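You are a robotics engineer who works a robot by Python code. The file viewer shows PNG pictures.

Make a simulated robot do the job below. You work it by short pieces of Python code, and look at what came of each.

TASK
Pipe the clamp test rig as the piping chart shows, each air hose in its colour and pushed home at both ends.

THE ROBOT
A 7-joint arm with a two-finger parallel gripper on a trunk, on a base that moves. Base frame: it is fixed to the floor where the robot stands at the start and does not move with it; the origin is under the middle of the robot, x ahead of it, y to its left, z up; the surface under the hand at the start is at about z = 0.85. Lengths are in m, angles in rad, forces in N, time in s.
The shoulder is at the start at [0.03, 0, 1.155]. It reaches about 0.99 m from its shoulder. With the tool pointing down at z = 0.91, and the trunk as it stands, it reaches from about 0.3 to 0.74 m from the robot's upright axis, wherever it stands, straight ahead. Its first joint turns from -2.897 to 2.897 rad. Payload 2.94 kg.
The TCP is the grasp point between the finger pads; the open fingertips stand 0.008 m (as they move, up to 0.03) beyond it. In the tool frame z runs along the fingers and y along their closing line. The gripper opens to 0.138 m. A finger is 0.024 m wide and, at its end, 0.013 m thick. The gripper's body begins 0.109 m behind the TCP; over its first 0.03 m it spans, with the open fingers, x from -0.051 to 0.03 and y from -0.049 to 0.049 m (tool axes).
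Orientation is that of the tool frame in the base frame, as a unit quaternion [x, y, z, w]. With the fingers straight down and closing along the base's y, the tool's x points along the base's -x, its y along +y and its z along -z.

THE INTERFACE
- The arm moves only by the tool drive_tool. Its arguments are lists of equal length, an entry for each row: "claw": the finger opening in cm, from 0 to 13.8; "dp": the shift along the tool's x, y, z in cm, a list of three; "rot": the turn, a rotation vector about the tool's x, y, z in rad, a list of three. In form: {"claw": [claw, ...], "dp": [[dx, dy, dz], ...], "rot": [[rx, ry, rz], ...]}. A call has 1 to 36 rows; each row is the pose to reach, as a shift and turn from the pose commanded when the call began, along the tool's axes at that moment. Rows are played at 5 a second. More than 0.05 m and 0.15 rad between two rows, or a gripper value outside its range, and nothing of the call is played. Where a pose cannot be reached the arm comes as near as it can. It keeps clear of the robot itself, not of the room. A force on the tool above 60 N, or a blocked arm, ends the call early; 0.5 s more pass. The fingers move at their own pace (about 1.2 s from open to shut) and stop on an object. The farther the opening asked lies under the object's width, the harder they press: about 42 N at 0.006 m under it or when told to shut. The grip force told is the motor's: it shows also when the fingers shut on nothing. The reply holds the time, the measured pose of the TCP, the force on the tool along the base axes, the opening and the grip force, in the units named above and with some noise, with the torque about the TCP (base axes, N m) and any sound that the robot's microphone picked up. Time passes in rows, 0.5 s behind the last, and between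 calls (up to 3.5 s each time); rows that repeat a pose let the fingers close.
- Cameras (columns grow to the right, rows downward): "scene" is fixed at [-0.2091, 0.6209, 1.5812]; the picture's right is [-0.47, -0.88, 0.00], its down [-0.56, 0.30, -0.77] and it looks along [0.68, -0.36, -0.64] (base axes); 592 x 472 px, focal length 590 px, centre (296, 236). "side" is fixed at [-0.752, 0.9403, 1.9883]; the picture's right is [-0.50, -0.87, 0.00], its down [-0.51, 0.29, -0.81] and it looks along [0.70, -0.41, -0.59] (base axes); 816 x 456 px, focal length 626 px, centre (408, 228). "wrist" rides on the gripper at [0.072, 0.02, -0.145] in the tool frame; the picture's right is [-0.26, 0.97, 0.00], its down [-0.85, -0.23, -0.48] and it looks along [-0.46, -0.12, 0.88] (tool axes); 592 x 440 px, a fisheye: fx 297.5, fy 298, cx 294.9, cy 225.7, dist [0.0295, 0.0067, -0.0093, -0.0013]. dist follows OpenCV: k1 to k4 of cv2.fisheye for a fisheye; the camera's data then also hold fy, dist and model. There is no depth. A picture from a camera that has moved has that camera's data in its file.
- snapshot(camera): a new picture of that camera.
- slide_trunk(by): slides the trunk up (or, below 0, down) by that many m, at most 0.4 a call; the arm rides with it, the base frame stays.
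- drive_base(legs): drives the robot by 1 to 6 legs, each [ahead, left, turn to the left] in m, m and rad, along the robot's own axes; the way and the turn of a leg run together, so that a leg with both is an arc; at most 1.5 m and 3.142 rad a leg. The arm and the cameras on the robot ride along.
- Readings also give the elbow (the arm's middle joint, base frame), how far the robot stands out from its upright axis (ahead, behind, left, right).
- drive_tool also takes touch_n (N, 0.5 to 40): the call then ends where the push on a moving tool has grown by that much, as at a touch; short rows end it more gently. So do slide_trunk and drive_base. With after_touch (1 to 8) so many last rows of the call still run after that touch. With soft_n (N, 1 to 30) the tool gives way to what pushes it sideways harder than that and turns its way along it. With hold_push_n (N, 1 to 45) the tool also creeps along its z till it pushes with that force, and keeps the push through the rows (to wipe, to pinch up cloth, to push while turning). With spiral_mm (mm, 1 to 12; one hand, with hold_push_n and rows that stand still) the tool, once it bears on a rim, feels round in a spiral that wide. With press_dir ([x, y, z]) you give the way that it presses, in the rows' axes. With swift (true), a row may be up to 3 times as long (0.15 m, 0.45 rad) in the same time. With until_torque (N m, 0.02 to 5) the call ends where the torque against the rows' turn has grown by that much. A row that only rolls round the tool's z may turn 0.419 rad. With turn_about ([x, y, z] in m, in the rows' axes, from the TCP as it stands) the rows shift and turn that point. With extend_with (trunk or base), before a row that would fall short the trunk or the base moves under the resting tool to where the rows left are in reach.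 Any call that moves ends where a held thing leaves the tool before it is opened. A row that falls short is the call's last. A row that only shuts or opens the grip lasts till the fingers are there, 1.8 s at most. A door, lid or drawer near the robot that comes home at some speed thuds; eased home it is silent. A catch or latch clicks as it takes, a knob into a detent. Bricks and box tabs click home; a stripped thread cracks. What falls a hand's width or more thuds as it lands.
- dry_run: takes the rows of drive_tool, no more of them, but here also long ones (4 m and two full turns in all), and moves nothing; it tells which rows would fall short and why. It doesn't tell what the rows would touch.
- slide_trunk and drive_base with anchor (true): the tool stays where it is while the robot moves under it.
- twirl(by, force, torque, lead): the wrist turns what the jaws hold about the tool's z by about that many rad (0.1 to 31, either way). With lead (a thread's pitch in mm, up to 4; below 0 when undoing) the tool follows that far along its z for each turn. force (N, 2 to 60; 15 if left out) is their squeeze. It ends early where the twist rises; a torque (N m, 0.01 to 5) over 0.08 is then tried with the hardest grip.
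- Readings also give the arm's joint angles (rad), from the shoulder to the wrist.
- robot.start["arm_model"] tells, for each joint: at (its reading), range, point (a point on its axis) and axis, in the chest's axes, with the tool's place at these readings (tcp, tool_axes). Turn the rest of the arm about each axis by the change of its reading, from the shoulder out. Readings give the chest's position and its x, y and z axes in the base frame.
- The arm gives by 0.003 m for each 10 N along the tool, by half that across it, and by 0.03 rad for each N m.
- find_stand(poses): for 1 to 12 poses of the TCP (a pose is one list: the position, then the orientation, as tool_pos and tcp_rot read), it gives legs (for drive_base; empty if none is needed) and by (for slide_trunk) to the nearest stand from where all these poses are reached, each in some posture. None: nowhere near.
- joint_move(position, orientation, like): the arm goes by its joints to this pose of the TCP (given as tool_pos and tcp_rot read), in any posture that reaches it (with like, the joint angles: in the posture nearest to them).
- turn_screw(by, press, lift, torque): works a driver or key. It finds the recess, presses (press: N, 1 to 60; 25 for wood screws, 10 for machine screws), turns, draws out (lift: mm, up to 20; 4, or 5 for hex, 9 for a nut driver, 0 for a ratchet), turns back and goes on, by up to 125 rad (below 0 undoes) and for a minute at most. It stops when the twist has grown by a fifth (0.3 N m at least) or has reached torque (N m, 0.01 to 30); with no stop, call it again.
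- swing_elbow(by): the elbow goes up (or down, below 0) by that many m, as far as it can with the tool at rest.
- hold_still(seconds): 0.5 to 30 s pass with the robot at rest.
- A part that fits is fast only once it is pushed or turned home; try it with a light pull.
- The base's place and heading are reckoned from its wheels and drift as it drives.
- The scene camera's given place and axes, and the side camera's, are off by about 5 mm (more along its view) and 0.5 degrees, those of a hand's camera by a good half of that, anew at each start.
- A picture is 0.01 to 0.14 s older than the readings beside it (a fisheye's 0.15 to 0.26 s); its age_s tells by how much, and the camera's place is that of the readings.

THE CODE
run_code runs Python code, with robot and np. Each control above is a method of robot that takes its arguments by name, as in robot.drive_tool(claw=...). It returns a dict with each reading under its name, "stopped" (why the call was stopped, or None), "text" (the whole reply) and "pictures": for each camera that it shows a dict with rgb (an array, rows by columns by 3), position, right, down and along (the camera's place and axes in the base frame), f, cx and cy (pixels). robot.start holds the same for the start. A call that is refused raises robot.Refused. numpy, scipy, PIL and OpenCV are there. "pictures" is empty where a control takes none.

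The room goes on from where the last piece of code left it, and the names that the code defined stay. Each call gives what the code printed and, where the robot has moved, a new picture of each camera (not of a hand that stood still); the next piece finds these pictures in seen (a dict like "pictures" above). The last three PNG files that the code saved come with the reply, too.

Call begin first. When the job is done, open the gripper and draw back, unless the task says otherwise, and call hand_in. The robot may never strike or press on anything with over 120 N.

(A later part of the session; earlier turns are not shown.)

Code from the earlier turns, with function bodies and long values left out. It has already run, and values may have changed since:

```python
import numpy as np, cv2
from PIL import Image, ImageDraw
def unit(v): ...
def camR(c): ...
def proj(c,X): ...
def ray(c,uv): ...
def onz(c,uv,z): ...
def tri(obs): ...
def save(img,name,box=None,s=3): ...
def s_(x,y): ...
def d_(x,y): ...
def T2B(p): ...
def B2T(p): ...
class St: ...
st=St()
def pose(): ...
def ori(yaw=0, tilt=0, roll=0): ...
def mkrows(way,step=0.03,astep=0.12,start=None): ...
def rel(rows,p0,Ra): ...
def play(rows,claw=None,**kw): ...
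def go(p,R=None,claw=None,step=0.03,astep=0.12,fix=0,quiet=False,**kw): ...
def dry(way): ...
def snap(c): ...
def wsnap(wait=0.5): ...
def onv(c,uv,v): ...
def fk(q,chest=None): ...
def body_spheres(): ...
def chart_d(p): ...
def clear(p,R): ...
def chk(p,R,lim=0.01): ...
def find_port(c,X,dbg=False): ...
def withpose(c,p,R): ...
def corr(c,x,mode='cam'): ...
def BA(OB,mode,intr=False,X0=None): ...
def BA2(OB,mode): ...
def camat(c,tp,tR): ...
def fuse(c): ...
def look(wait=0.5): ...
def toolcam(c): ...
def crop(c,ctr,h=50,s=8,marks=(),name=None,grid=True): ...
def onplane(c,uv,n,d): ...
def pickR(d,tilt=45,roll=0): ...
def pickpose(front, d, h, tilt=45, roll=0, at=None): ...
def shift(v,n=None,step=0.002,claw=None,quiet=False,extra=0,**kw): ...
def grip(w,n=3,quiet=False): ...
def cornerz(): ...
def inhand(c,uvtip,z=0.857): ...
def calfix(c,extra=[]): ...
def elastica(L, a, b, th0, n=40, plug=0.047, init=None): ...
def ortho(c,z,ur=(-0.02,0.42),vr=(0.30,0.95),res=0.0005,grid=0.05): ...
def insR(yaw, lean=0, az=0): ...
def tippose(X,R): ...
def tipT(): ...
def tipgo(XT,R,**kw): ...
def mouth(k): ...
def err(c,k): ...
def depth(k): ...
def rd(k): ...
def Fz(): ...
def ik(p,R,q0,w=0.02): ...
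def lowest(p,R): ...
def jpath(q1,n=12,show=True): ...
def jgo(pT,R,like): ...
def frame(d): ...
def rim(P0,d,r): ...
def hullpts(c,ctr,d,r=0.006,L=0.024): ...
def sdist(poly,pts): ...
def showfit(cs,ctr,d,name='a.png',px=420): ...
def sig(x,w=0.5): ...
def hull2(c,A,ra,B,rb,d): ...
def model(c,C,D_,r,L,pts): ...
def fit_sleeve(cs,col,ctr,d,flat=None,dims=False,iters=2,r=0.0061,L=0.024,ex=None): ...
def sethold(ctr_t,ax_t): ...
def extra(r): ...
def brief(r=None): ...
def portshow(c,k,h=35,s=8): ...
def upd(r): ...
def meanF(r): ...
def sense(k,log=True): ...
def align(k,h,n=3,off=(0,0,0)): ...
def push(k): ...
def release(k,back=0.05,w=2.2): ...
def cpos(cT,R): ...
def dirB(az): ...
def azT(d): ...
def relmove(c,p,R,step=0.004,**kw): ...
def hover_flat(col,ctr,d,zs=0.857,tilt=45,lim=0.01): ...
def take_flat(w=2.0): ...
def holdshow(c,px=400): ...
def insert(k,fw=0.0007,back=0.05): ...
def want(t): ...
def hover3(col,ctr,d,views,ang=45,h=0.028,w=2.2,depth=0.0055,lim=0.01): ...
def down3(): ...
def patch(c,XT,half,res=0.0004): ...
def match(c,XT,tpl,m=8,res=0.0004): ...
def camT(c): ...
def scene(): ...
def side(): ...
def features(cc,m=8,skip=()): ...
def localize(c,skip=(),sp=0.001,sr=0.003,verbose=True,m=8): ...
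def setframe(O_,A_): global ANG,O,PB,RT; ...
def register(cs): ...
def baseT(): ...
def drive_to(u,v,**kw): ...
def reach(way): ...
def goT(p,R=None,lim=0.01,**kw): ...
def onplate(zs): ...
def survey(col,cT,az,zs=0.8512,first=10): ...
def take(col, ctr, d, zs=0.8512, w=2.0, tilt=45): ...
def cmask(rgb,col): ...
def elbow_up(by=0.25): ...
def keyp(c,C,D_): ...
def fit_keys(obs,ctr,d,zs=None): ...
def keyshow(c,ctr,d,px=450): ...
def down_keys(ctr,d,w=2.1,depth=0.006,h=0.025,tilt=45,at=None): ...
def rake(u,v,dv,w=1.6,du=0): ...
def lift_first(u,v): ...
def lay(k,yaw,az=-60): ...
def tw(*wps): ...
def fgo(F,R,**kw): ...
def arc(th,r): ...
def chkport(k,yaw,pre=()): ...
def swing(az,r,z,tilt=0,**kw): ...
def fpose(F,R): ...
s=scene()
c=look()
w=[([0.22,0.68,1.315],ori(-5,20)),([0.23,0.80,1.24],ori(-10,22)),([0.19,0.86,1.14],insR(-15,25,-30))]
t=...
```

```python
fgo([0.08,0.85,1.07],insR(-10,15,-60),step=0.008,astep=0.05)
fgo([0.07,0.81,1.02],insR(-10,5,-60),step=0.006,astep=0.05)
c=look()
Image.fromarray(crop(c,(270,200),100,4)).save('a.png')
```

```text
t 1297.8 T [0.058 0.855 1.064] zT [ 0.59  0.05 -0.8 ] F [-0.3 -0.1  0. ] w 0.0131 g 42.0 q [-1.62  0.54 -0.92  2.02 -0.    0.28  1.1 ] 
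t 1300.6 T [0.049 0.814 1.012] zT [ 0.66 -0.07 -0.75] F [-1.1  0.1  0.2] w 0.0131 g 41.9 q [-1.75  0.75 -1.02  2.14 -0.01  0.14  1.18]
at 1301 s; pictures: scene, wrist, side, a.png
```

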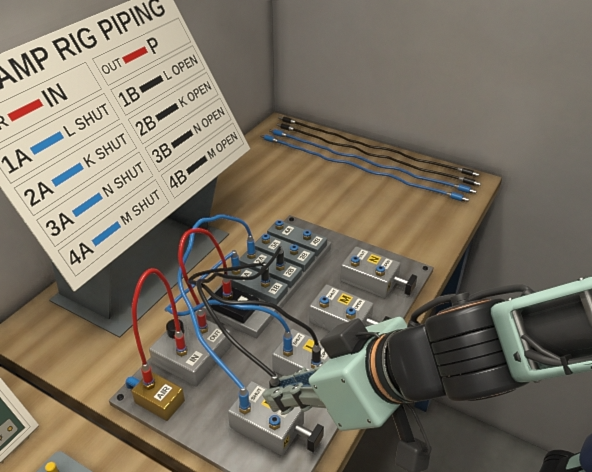

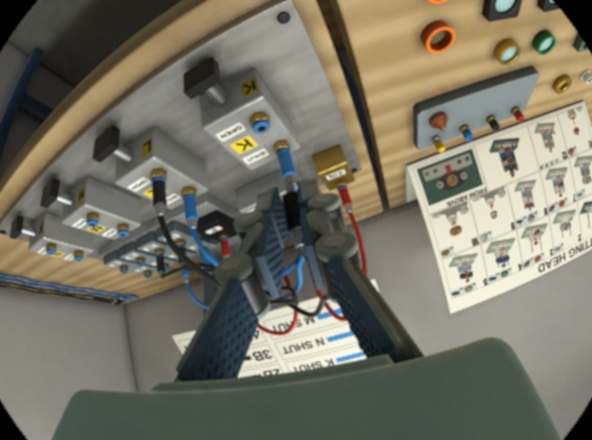

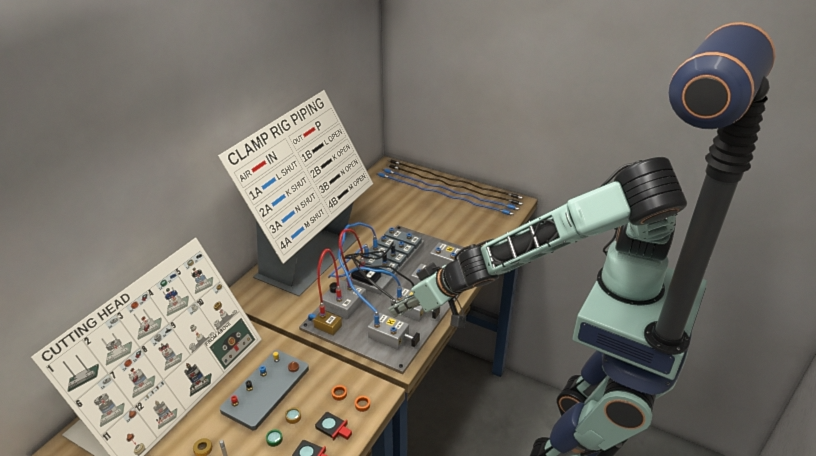

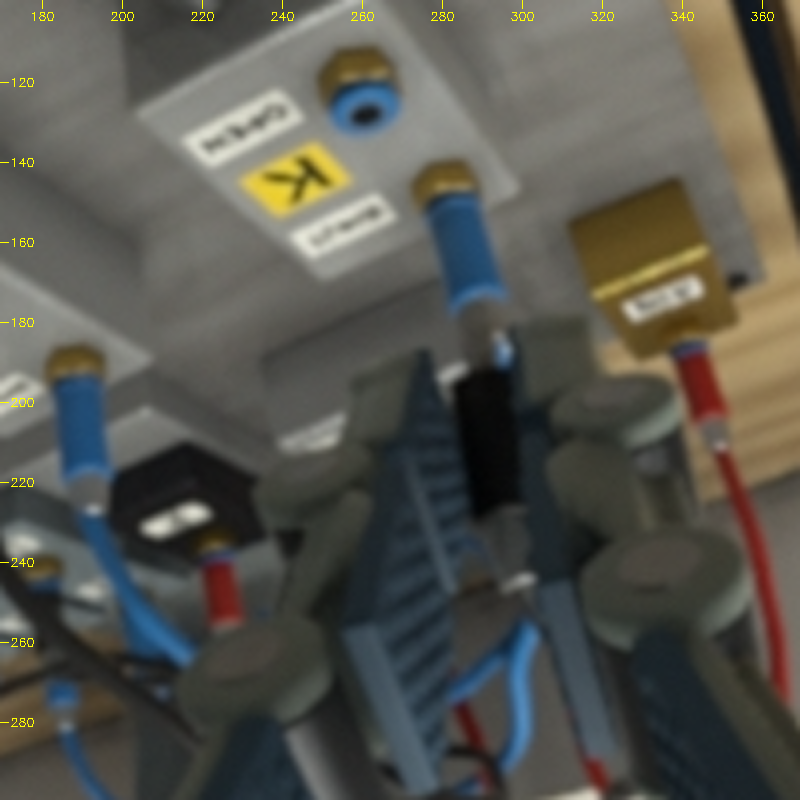

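```python
elbow_up(0.2)
for y in (0,-10,10): print(y,chkport('Ko',y))
r=tipgo(B2T(mouth('Ko'))+[0,0,0.02],insR(0),step=0.005,astep=0.04)
print(B2T(r['elbow']))
```

```text
elbow [-0.28  0.68  1.5 ] [-1.02  0.47 -0.13  2.14 -1.43  0.54  2.37] ['out of reach, approached as far as the arm can: row 1']
0 every row is in reach
-10 every row is in reach
10 every row is in reach
t 1305.8 T [0.059 0.8   0.972] zT [ 0.7  -0.   -0.71] F [ 0.7  1.  -0.3] w 0.0131 g 41.6 q [-1.    0.56 -0.16  2.22 -1.93  0.51  2.68] 
[-0.2595  0.7016  1.4788]
at 1306 s; pictures: scene, wrist, side
```

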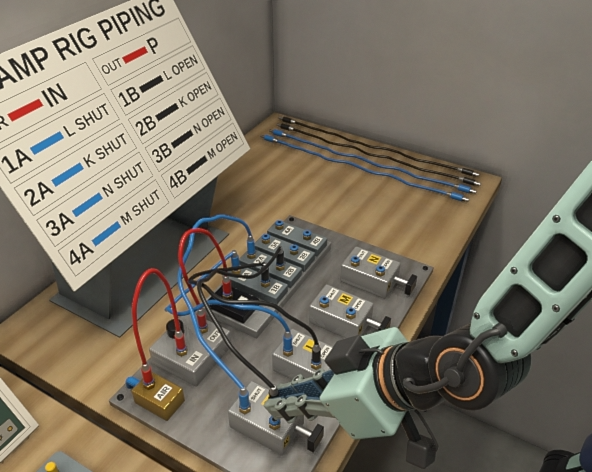

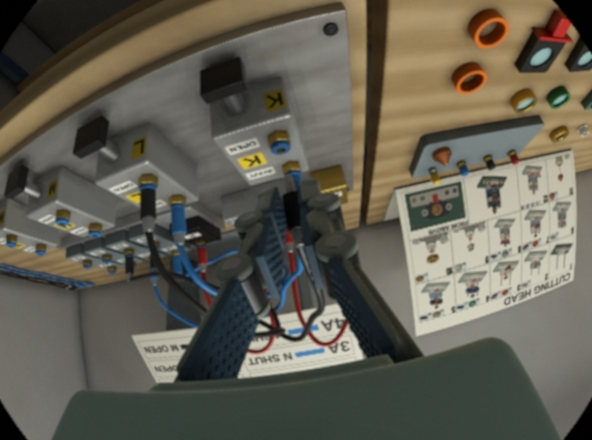

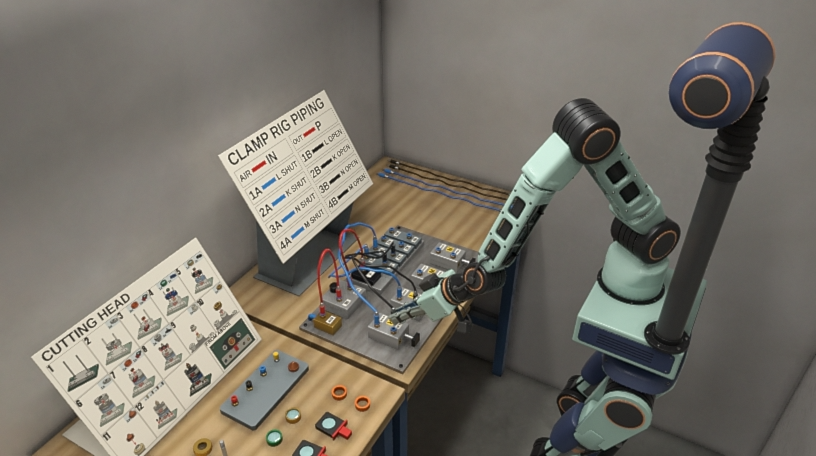

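```python
ok=insert('Ko',fw=0.0); print(ok)
```

```text
align [-1.3 -0.2 13.9] axis [-0.002 -0.003 -1.   ] ['Ms', 'lP', 's2']
align [0.6 0.9 0.8] axis [-0.002 -0.004 -1.   ] ['Ms', 's2']
align [ 0.1 -0.4 -0.4] axis [-0.001 -0.003 -1.   ] ['Ms', 's2']
  d(0.4 -0.5 -1.5) F(-0.4 0.2 0.8);  d(0.5 -1.2 -3.4) F(-1.3 -0.2 2.5);  d(-0.2 -0.8 -4.2) F(-1.1 1.7 3.3);  d(-0.1 -0.5 -4.3) F(-0.6 1.0 4.2);  d(-0.3 -0.6 -7.0) F(-0.2 1.0 4.3);  d(0.2 -0.7 -8.1) F(-1.1 0.9 4.7);  d(-0.3 -0.5 -9.4) F(-2.8 -0.4 8.2);  d(0.5 -0.4 -9.8) F(-1.7 -0.5 9.8);  d(0.0 -0.3 -9.7) F(-1.6 -0.7 13.2);  d(0.3 -0.4 -11.2) F(-1.9 -0.7 15.6);   SOUND 1322.9 heard: snap
  d(0.4 -0.3 -14.2) F(0.7 0.1 11.9);  d(0.4 0.0 -14.9) F(0.1 -0.6 16.8);  d(0.7 0.2 -14.8) F(0.0 -0.6 18.4);  d(0.1 -0.5 -14.6) F(-1.0 -0.7 21.9);
snapped True depth -14.6
  d(0.5 -1.1 -14.7) F(1.2 1.6 3.6);  d(0.7 0.2 -14.4) F(2.8 0.3 -0.4);  d(0.0 -0.4 -14.2) F(2.5 1.8 -2.3);  d(0.3 0.0 -14.8) F(0.8 -1.4 -4.8);
pull -4.77 depth -14.8 OK
t 1335.6 T [0.02  0.801 0.975] zT [ 0.71  0.   -0.71] F [ 0.7  0.6 -0.4] w 0.0219 g 0.3 q [-1.05  0.52 -0.11  2.3  -1.9   0.58  2.72] 
True
at 1336 s; pictures: scene, wrist, side, a.png
```

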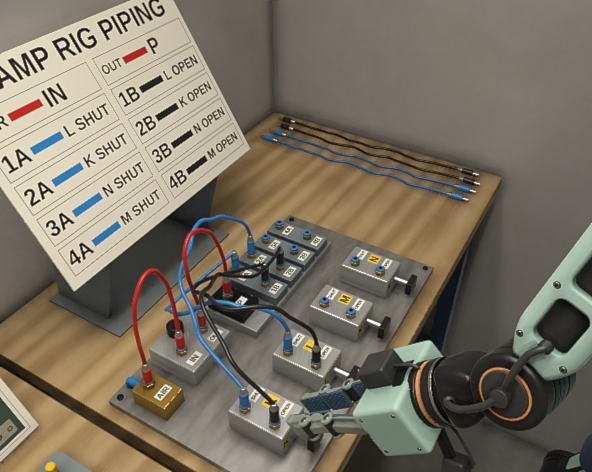

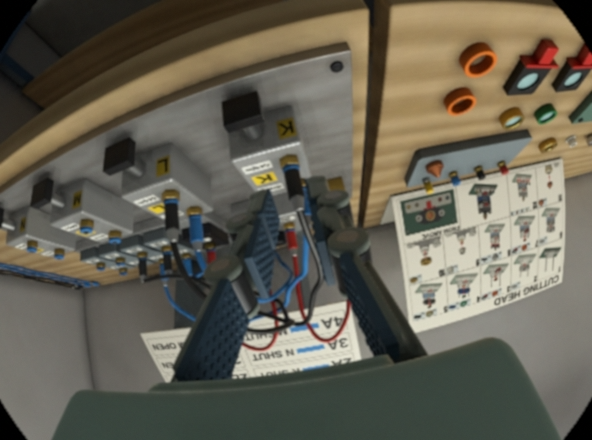

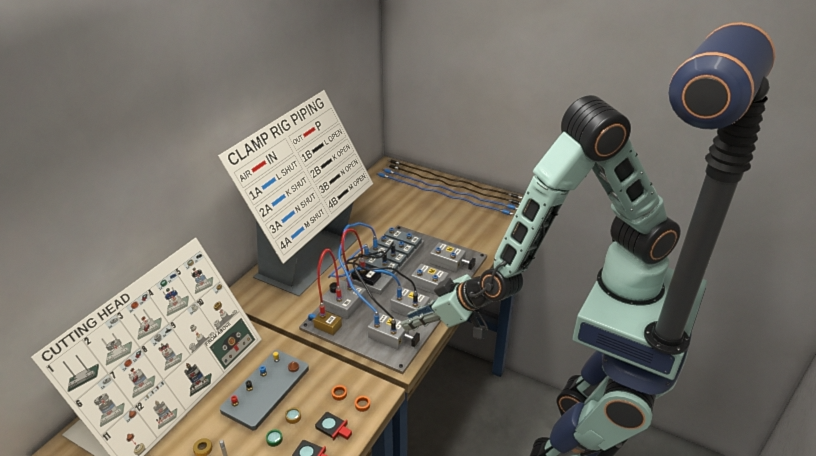

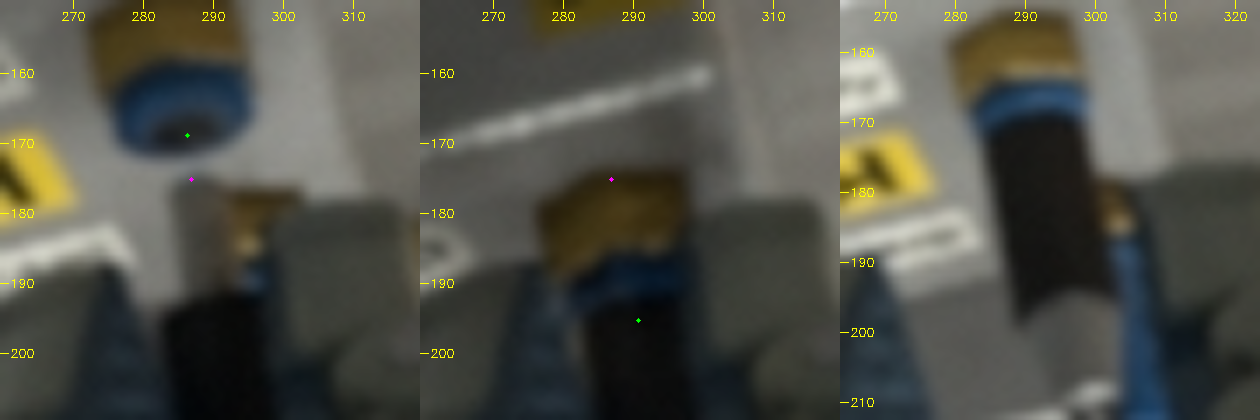

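```python
w=[([0.0,0.81,1.06],ori(0,25)),([0.07,0.78,1.15],ori(0,5)),([0.09,0.50,1.15],ori(0,-5))]
print(reach([(T2B(a),b) for a,b in w]))
for a,b in w: r=goT(a,b,step=0.015,astep=0.07,quiet=True)
drive_to(-0.39,0.39)
c=look(); register([c]); print(baseT())
r=goT([0.08,0.17,1.0],ori(0,-20),step=0.015,astep=0.07,claw=3.0)
c=localize(look())
Image.fromarray(ortho(c,0.857,(-0.02,0.3),(-0.02,0.3),0.0005)).save('a.png')
```

```text
every row is in reach
t 1346.1 T [0.118 0.359 1.149] zT [-0.08  0.   -1.  ] F [0.  0.8 0.8] w 0.0219 g 0.0 q [ 0.07  0.37  0.08  1.57 -0.03  1.29 -0.03] 
base (array([-0.3897,  0.3849]), np.float64(-2.309584508383943))
reg 11 [ 0.8 -0.1  1.7  0. ] med 0.07
reg 15 [0.1 0.1 0.5 0. ] med 0.10
reg 15 [-0. -0. -0.  0.] med 0.11
(array([-0.3909,  0.3866]), np.float64(-2.5534255722857595))
t 1350.8 T [0.081 0.169 1.001] zT [-0.34  0.   -0.94] F [-0.   0.1  0.9] w 0.0296 g 0.1 q [ 0.32  0.75 -0.04  1.44 -0.11  1.28 -0.34] 
loc [ 0.1 -0.1 -0.3] [-0.6  0.8 -2.3] 5 median err 0.28
at 1351 s; pictures: scene, wrist, side, a.png
```

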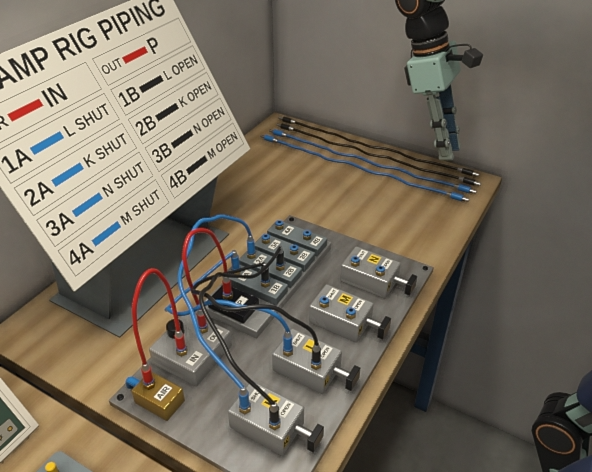

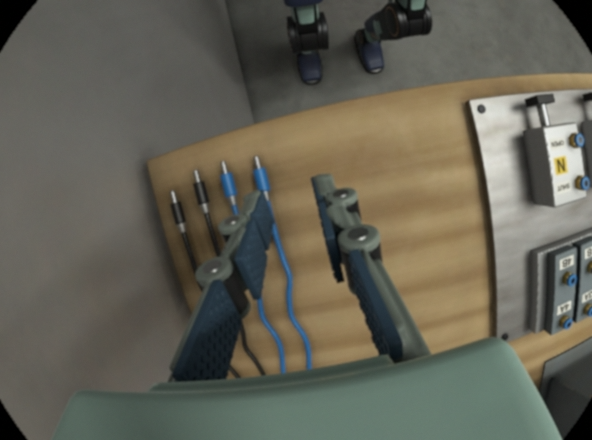

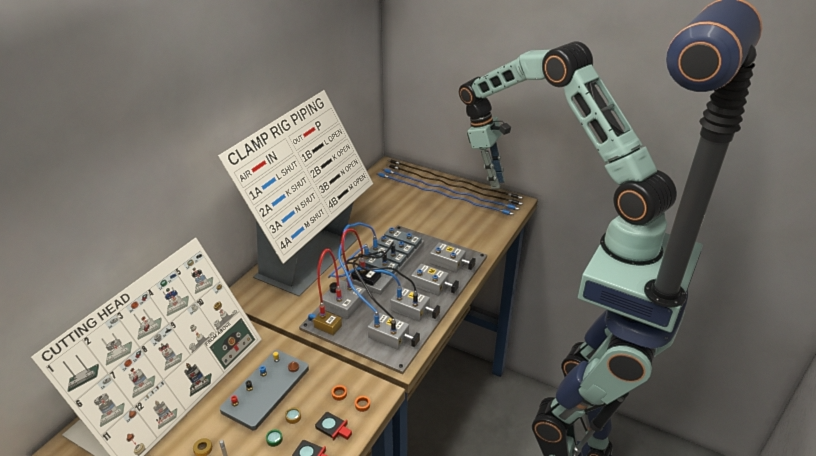

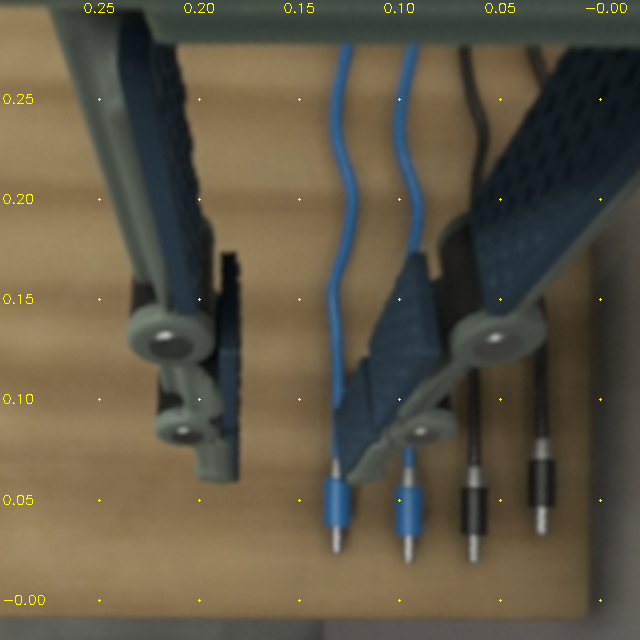

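```python
ctr,d=hover_flat('blue',T2B([0.049,0.131,0.857]),dirB(180))
ok=take_flat(); print(ok)
```

```text
fit [0.0494 0.1325 0.8571] az 179.0 rms 0.08 move [ 2.2  0.6 -2.8]
fit [0.0496 0.1317 0.8571] az 179.4 rms 0.08 move [-0.2 -0.6 -0.7]
touch True corner over surface 0.8 mm
in tool [-0.0055  0.0013  0.0253] [ 0.7064 -0.0238  0.7075] rms 0.22
t 1362.8 T [0.065 0.133 0.88 ] zT [-0.71  0.01 -0.71] F [ 0.2 -0.   0.9] w 0.013 g 42.2 q [ 0.31  1.35 -0.1   0.82 -0.19  1.72 -0.35] 
True
at 1363 s; pictures: scene, wrist, side, a.png
```

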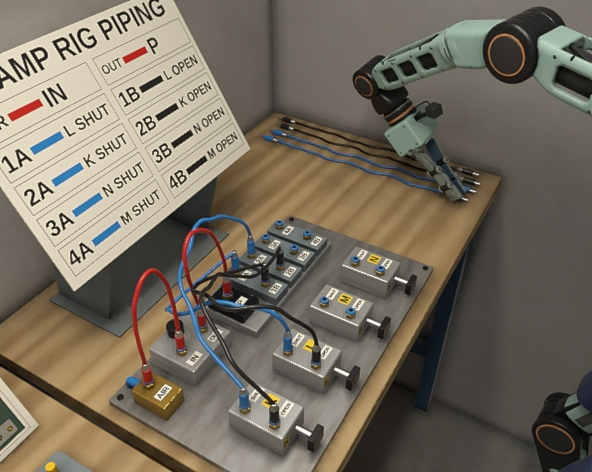

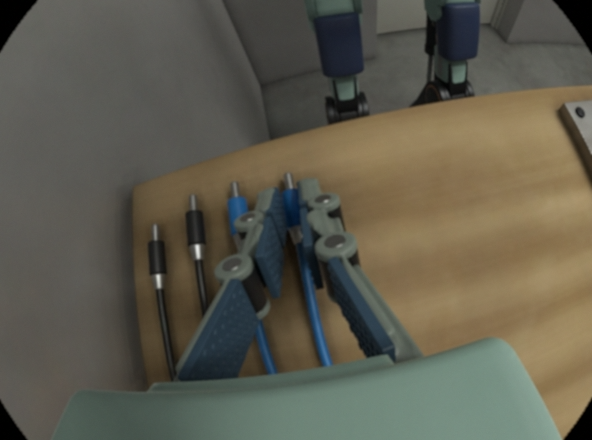

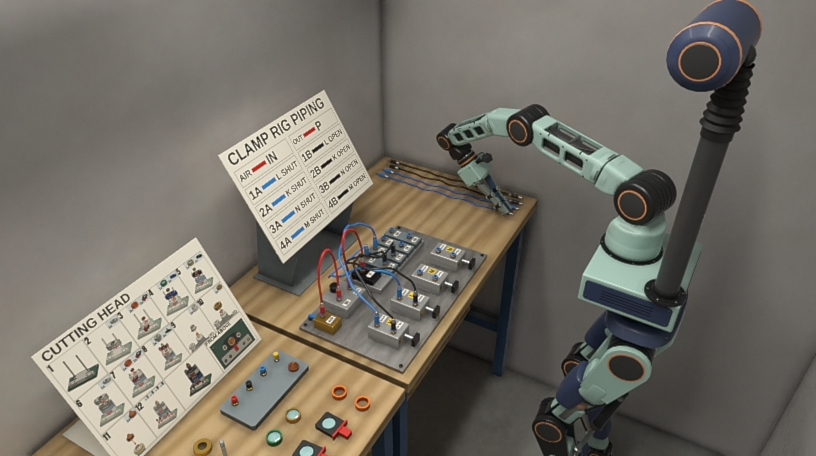

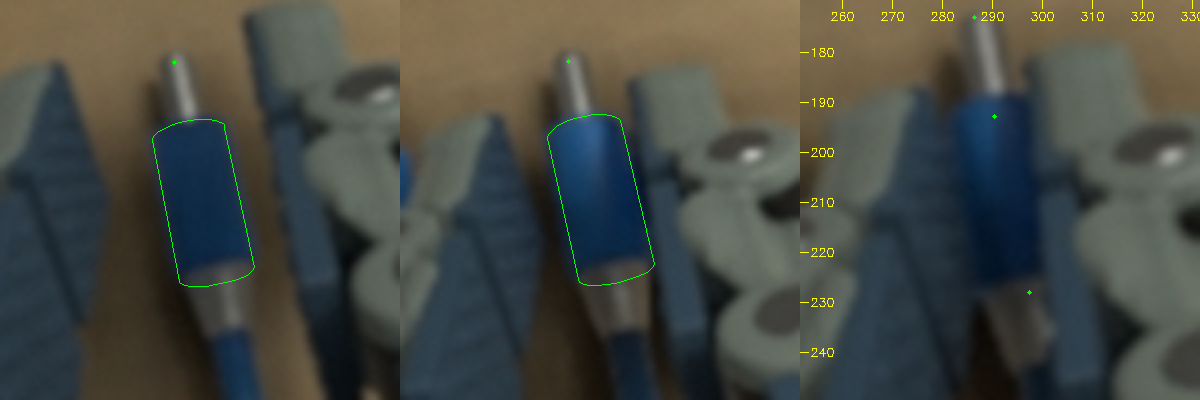

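```python
lift_first(0.055,0.32)
c=look(); s=scene()
```

```text
t 1376.3 T [0.048 0.311 1.258] zT [ 0.4   0.03 -0.92] F [-0.9  0.7 -0.1] w 0.013 g 41.9 q [-0.31 -0.22 -0.44  1.98  0.    0.96  0.44] 
elbow [-0.41  0.36  1.55]
at 1382 s; pictures: scene, wrist, side
```

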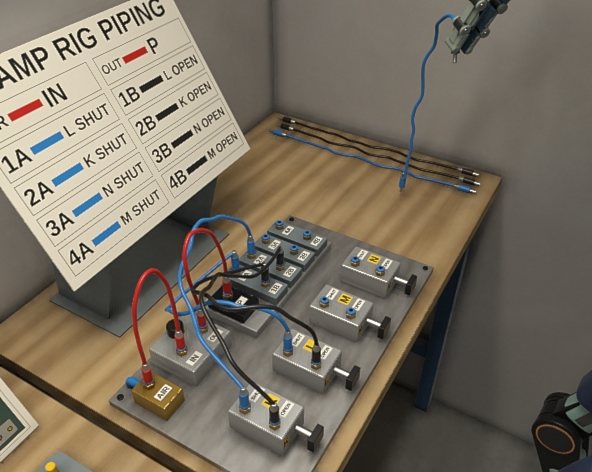

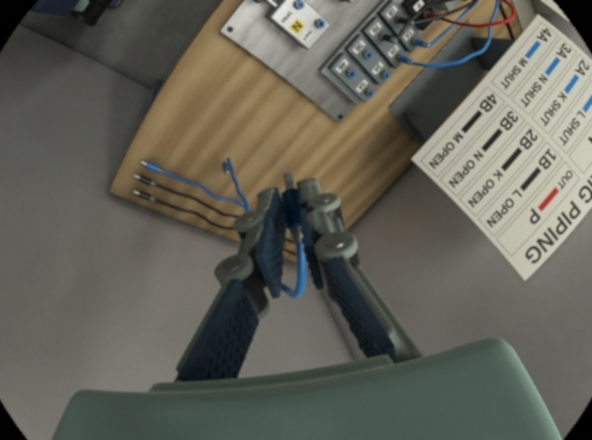

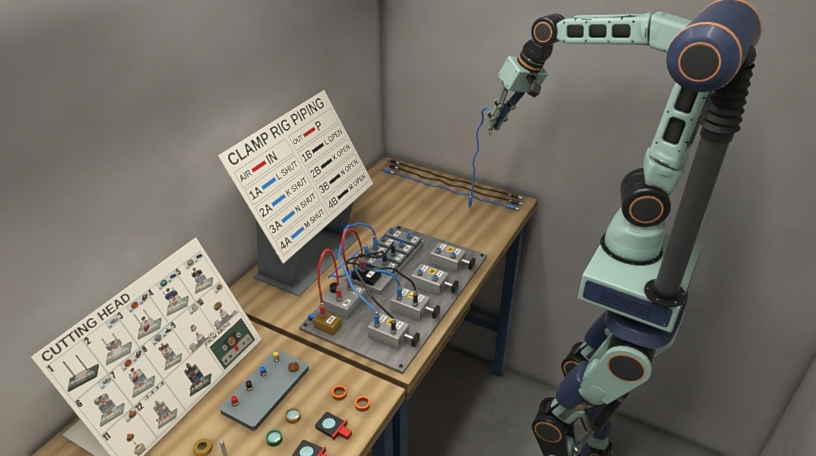

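```python
print(B2T(tri([(s,(403,180)),(c,(226,163))])[0]))
def layway(k,yaw):
    t0=tipT(); m=B2T(mouth(k))
    def P(f,z): q=t0*(1-f)+m*f; return [q[0],q[1],z]
    return [(t0+[0,0,-0.02],insR(-30,30,-60)),(P(0.25,1.13),insR(-30+(yaw+30)*0.25,25,-70)),(P(0.6,1.05),insR(-30+(yaw+30)*0.6,12,-80)),(P(0.9,0.975),insR(yaw))]
for y in (0,15,30):
    print(y,chkport('Ms',y,layway('Ms',y)))
```

```text
[0.1519 0.1844 0.8951]
0 every row is in reach
15 every row is in reach
30 every row is in reach
at 1384 s; pictures: scene, wrist, side
```

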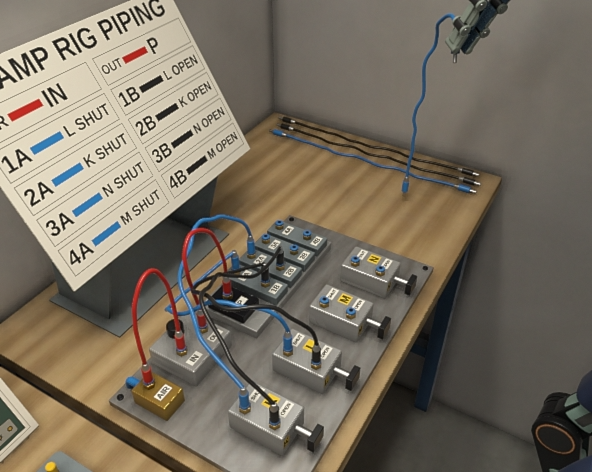

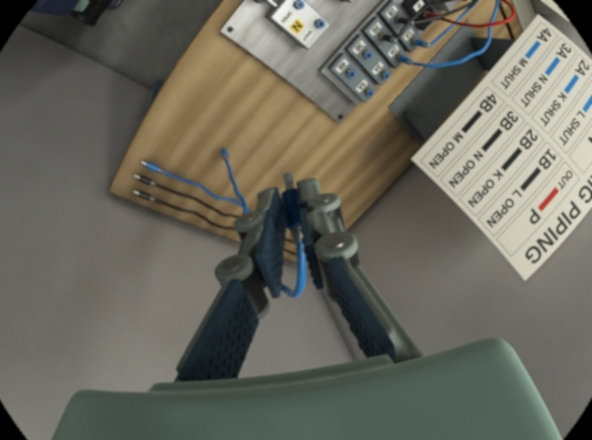

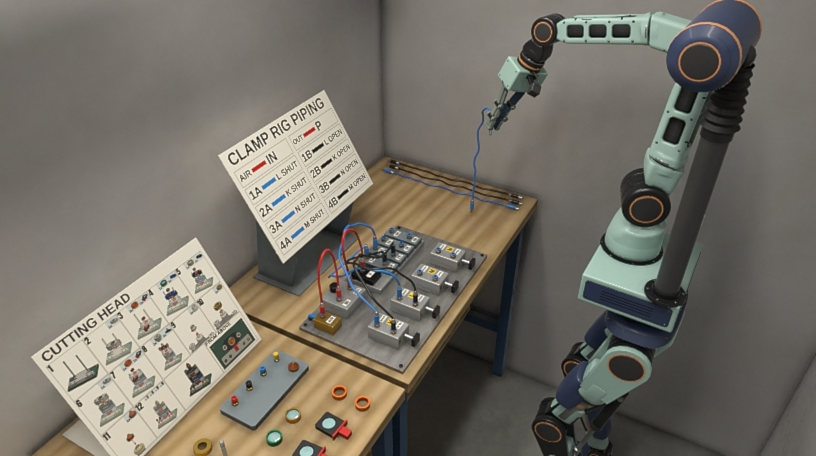

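```python
upd(robot.hold_still(seconds=4))
for a,b in layway('Ms',10):
    r=tipgo(a,b,step=0.007,astep=0.05); print(B2T(r['elbow']).round(2))
r=tipgo(B2T(mouth('Ms'))+[0,0,0.02],insR(10),step=0.006,astep=0.05)
print(chkport('Ms',10))
```

```text
t 1389.3 T [0.049 0.312 1.238] zT [ 0.4   0.02 -0.92] F [ 0.   0.6 -0.8] w 0.013 g 42.1 q [-0.3  -0.22 -0.44  2.03  0.    0.9   0.44] 
[-0.4   0.36  1.55]
t 1392.6 T [0.058 0.376 1.173] zT [ 0.55  0.08 -0.83] F [ 0.  -0.1 -0.4] w 0.013 g 41.3 q [-0.39 -0.25 -0.4   2.33  0.06  0.47  0.35] 
[-0.41  0.35  1.55]
t 1398.9 T [0.077 0.47  1.092] zT [ 0.67  0.07 -0.73] F [0.5 0.3 0.4] w 0.013 g 41.5 q [-1.84 -0.36 -1.42  2.52 -1.84  0.47  2.12] 
[-0.3   0.27  1.53]
t 1402.6 T [0.096 0.55  1.012] zT [ 0.69  0.12 -0.71] F [0.1 0.  0.3] w 0.013 g 41.3 q [-2.6  -0.67 -1.97  2.47 -2.23  0.84  2.17] 
[-0.14  0.28  1.46]
t 1404.6 T [0.102 0.578 0.978] zT [ 0.7   0.12 -0.7 ] F [-0.  -0.2  0.1] w 0.013 g 41.4 q [-2.7  -0.9  -2.    2.42 -2.31  1.05  2.13] 
every row is in reach
at 1405 s; pictures: scene, wrist, side
```

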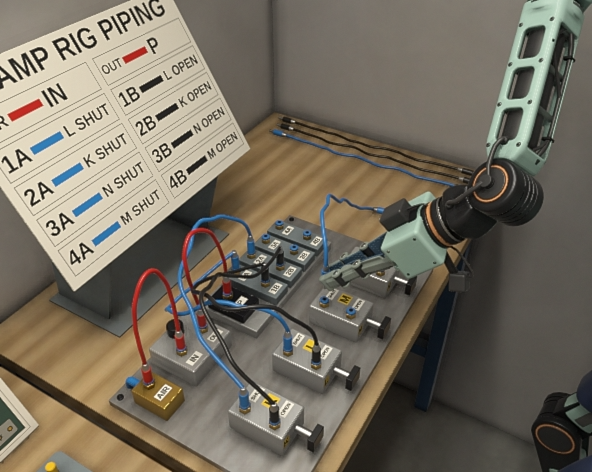

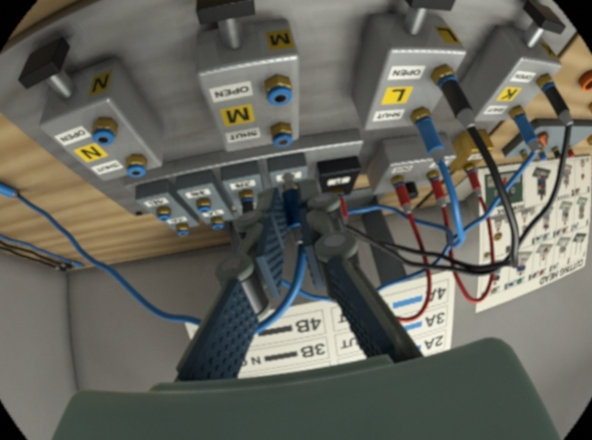

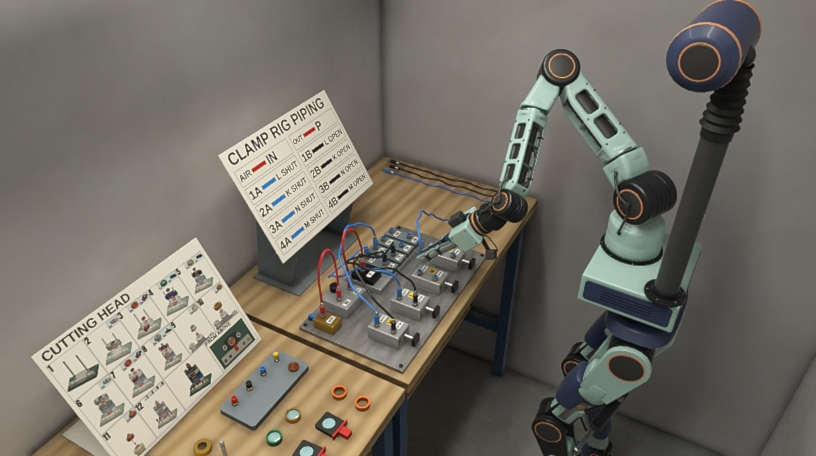

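```python
ok=insert('Ms',fw=0.0); print(ok); print(B2T(st.r['elbow']))
```

```text
align [-0.2 -0.3 17.4] axis [ 0.008  0.001 -1.   ] ['No', 'Ns', 'Mo', 'M', 'N', 'lP']
align [-0.9 -0.3  0.1] axis [-0.003 -0.003 -1.   ] ['No', 'Ns', 'Mo', 'M']
align [-0.9 -0.2  0. ] axis [-0.002 -0.002 -1.   ] ['No', 'Ns', 'Mo', 'M']
  d(0.8 0.9 -1.9) F(0.1 -0.5 0.4);  d(1.0 1.1 -2.9) F(-1.6 0.2 3.7);  d(0.2 0.4 -4.3) F(-0.7 -0.4 2.7);  d(0.4 0.3 -4.6) F(-0.1 -0.6 3.2);  d(0.7 0.3 -5.8) F(-0.1 -0.4 3.6);  d(0.3 0.6 -8.3) F(0.0 -1.2 4.2);  d(0.6 1.3 -9.0) F(-1.3 0.4 7.5);  d(0.6 0.5 -9.5) F(-0.8 -0.5 9.8);  d(-0.0 0.4 -10.8) F(-0.6 -0.4 12.0);  d(1.2 0.1 -11.0) F(-1.8 -0.8 14.9);   SOUND 1427.0 heard: snap
  d(1.7 0.8 -14.5) F(-0.7 -1.0 11.8);  d(0.6 -0.1 -15.5) F(-1.6 -1.5 14.6);  d(0.4 0.9 -15.3) F(0.1 -0.4 18.6);  d(0.8 0.2 -15.2) F(-2.4 -0.2 23.2);
snapped True depth -15.2
  d(0.6 1.0 -15.1) F(2.5 1.6 1.8);  d(0.5 0.3 -15.3) F(2.2 2.8 -1.2);  d(0.0 -0.1 -14.7) F(0.6 0.6 -4.6);
pull -4.63 depth -14.7 OK
t 1439.2 T [0.068 0.571 0.976] zT [ 0.69  0.12 -0.71] F [ 0.3  0.1 -0.4] w 0.0212 g 0.0 q [-2.66 -0.96 -1.92  2.52 -2.3   1.15  2.13] 
True
[-0.0829  0.2614  1.383 ]
at 1440 s; pictures: scene, wrist, side, a.png
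```

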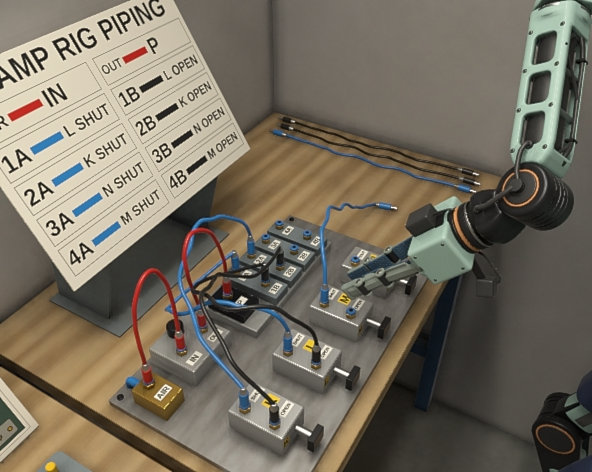

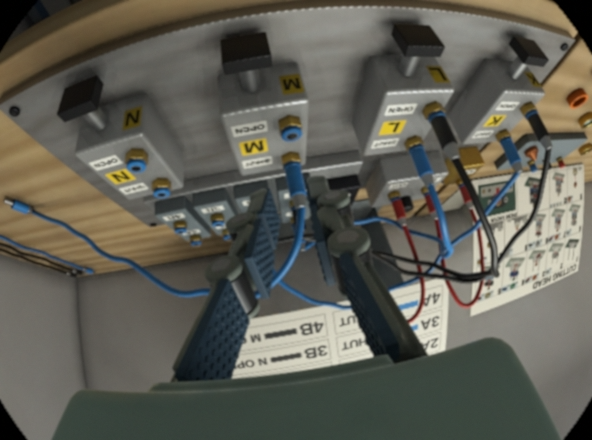

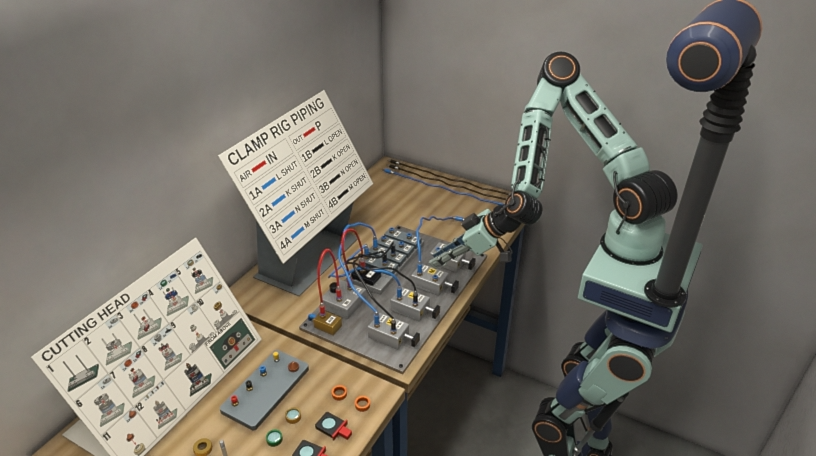

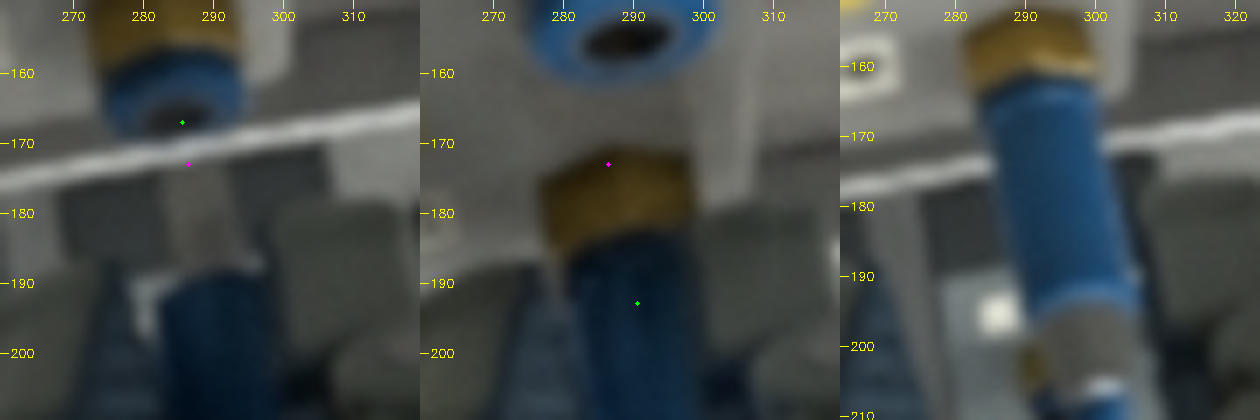

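```python
print(B2T(onz(scene(),(385,206),0.857)))
w=[([0.04,0.56,1.05],ori(10,35)),([0.03,0.50,1.17],ori(5,15))]
print(reach([(T2B(a),b) for a,b in w]))
for a,b in w: r=goT(a,b,step=0.012,astep=0.06); print(B2T(r['elbow']).round(2))
```

```text
[0.1637 0.2367 0.8571]
every row is in reach
t 1441.4 T [0.039 0.56  1.05 ] zT [ 0.57  0.1  -0.82] F [-0.1  0.1 -0.5] w 0.0219 g 0.8 q [-2.39 -0.72 -1.56  2.47 -1.72  0.93  1.77] 
[-0.17  0.24  1.46]
t 1444.3 T [0.032 0.5   1.17 ] zT [ 0.26  0.02 -0.97] F [-0.7 -0.9 -0.1] w 0.0211 g 0.0 q [-2.12 -0.79 -1.2   2.09 -0.96  1.31  1.08] 
[-0.21  0.19  1.45]
at 1444 s; pictures: scene, wrist, side
```

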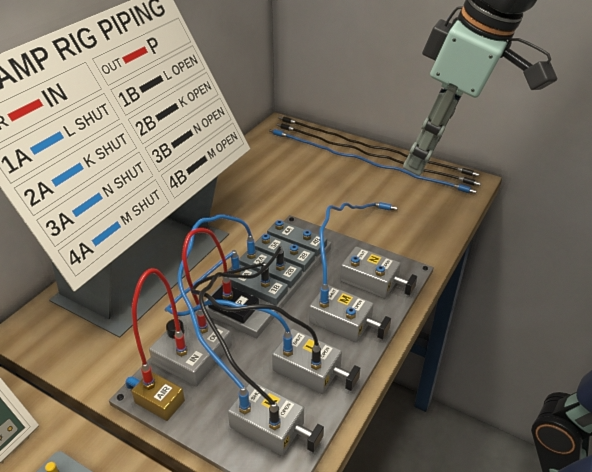

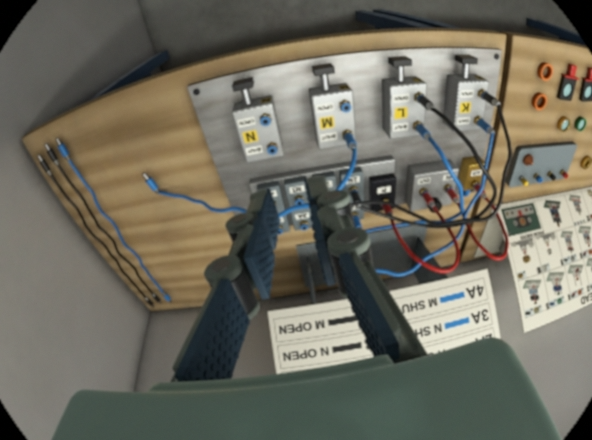

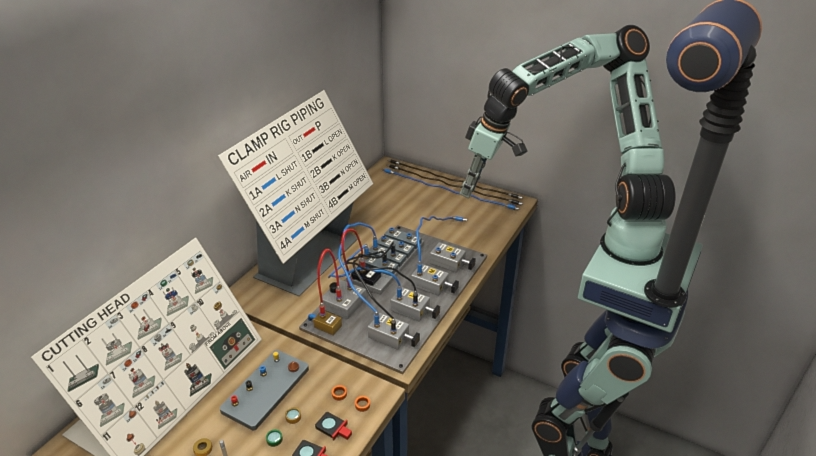

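```python
elbow_up(0.2)
X=[0.06,0.42,1.17]; R=ori(5,5)
q,e=ik(T2B(X),R,[-0.1,0.15,0,1.9,0,1.1,0]); print(q.round(2),e)
out=jpath(q)
```

```text
elbow [-0.33  0.33  1.55] [-1.63 -0.21 -1.14  2.09 -0.35  0.92  0.54] ['out of reach, approached as far as the arm can: row 1']
[-0.11  0.08  0.01  1.89 -0.    1.08 -0.01] 1.1358257465533169e-05
[[0.031 0.5   1.17  0.351 0.441 1.136]
 [0.034 0.49  1.18  0.351 0.433 1.145]
 [0.037 0.482 1.187 0.352 0.426 1.152]
 [0.04  0.474 1.192 0.351 0.419 1.157]
 [0.043 0.466 1.194 0.35  0.413 1.16 ]
 [0.045 0.459 1.194 0.348 0.406 1.16 ]
 [0.047 0.452 1.193 0.346 0.4   1.158]
 [0.05  0.446 1.19  0.342 0.393 1.155]
 [0.052 0.439 1.186 0.339 0.386 1.151]
 [0.055 0.433 1.181 0.335 0.379 1.146]
 [0.057 0.426 1.175 0.33  0.371 1.14 ]
 [0.06  0.42  1.17  0.326 0.363 1.135]]
at 1446 s; pictures: scene, wrist, side
```

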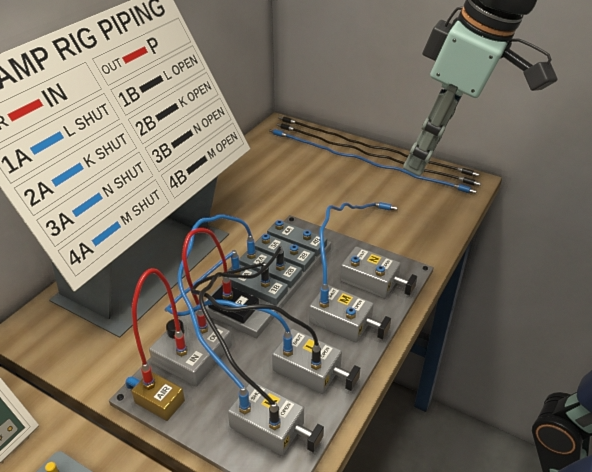

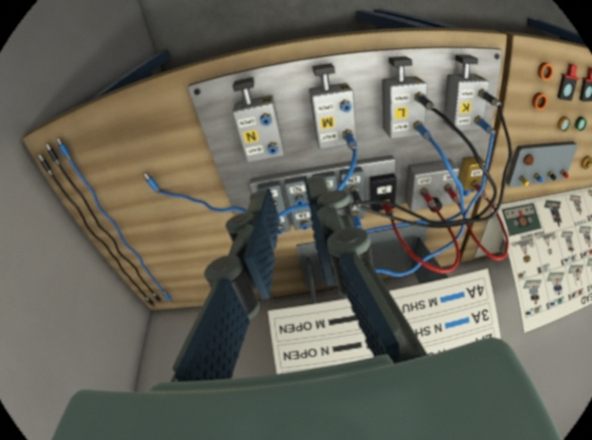

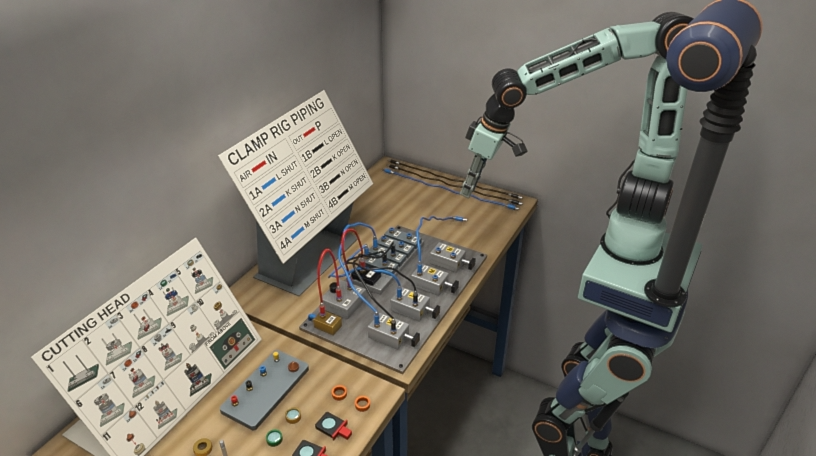

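```python
jgo(X,R,q)
goT([0.10,0.26,1.08],ori(20,-5),step=0.015,astep=0.07,quiet=True)
r=goT([0.15,0.235,0.98],ori(25,-10),step=0.015,astep=0.07,claw=3.5)
c=localize(look())
Image.fromarray(ortho(c,0.857,(0.05,0.3),(0.1,0.4),0.0005)).save('a.png')
```

```text
Traceback (most recent call last):
  File "code166", line 1, in <module>
    jgo(X,R,q)
    ~~~^^^^^^^
Refused: it found no way there; nothing moved
at 1446 s; pictures: scene, wrist, side
```

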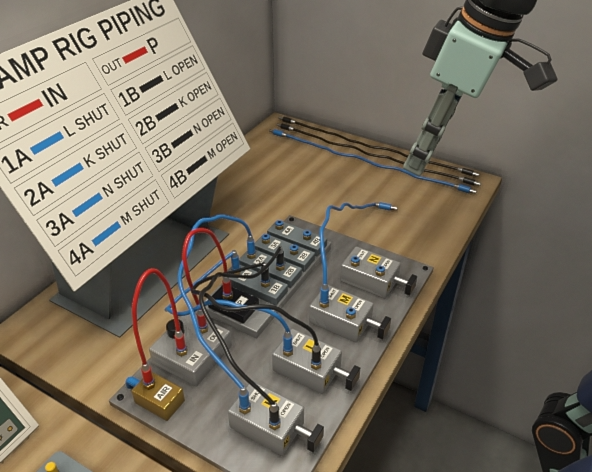

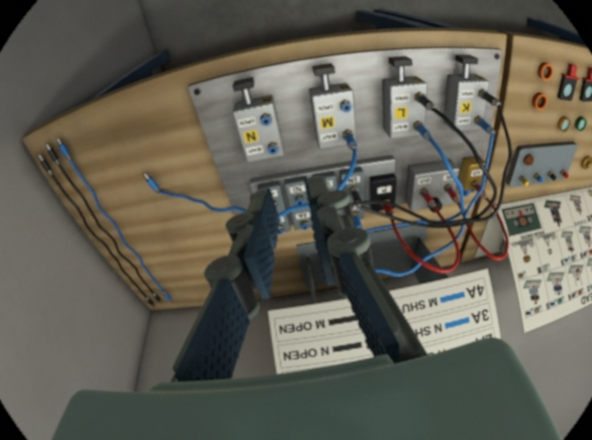

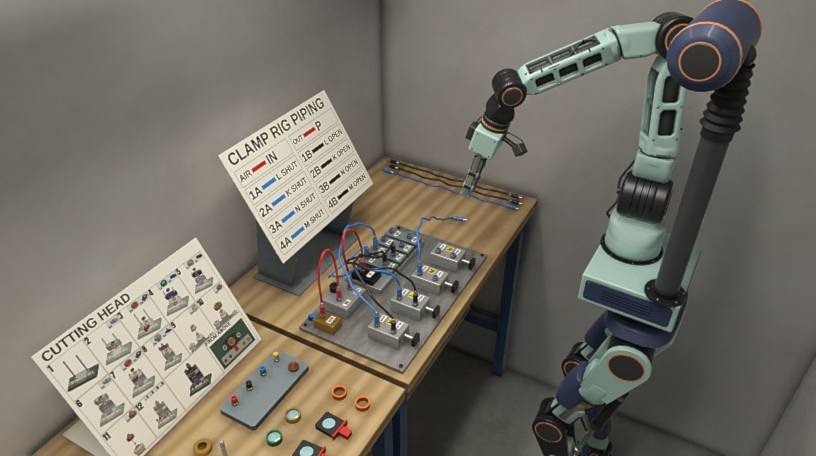

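```python
done=False
for X,R in (([0.13,0.45,1.17],ori(5,0)),([0.16,0.50,1.18],ori(5,0)),([0.12,0.55,1.18],ori(5,0))):
    q,e=ik(T2B(X),R,[-0.3,0.3,0,1.6,0,1.1,0]); print(q.round(2),e)
    try:
        jgo(X,R,q); done=True; break
    except robot.Refused as ex: print(ex)
print(done)
```

```text
[-0.22  0.34 -0.06  1.55  0.02  1.25  0.02] 4.815689285270209e-05
t 1449.2 T [0.13  0.449 1.17 ] zT [-0.  0. -1.] F [-0.2  0.7  0.4] w 0.0217 g 0.1 q [-0.22  0.34 -0.06  1.55  0.02  1.26  0.03] 
True
at 1449 s; pictures: scene, wrist, side
```

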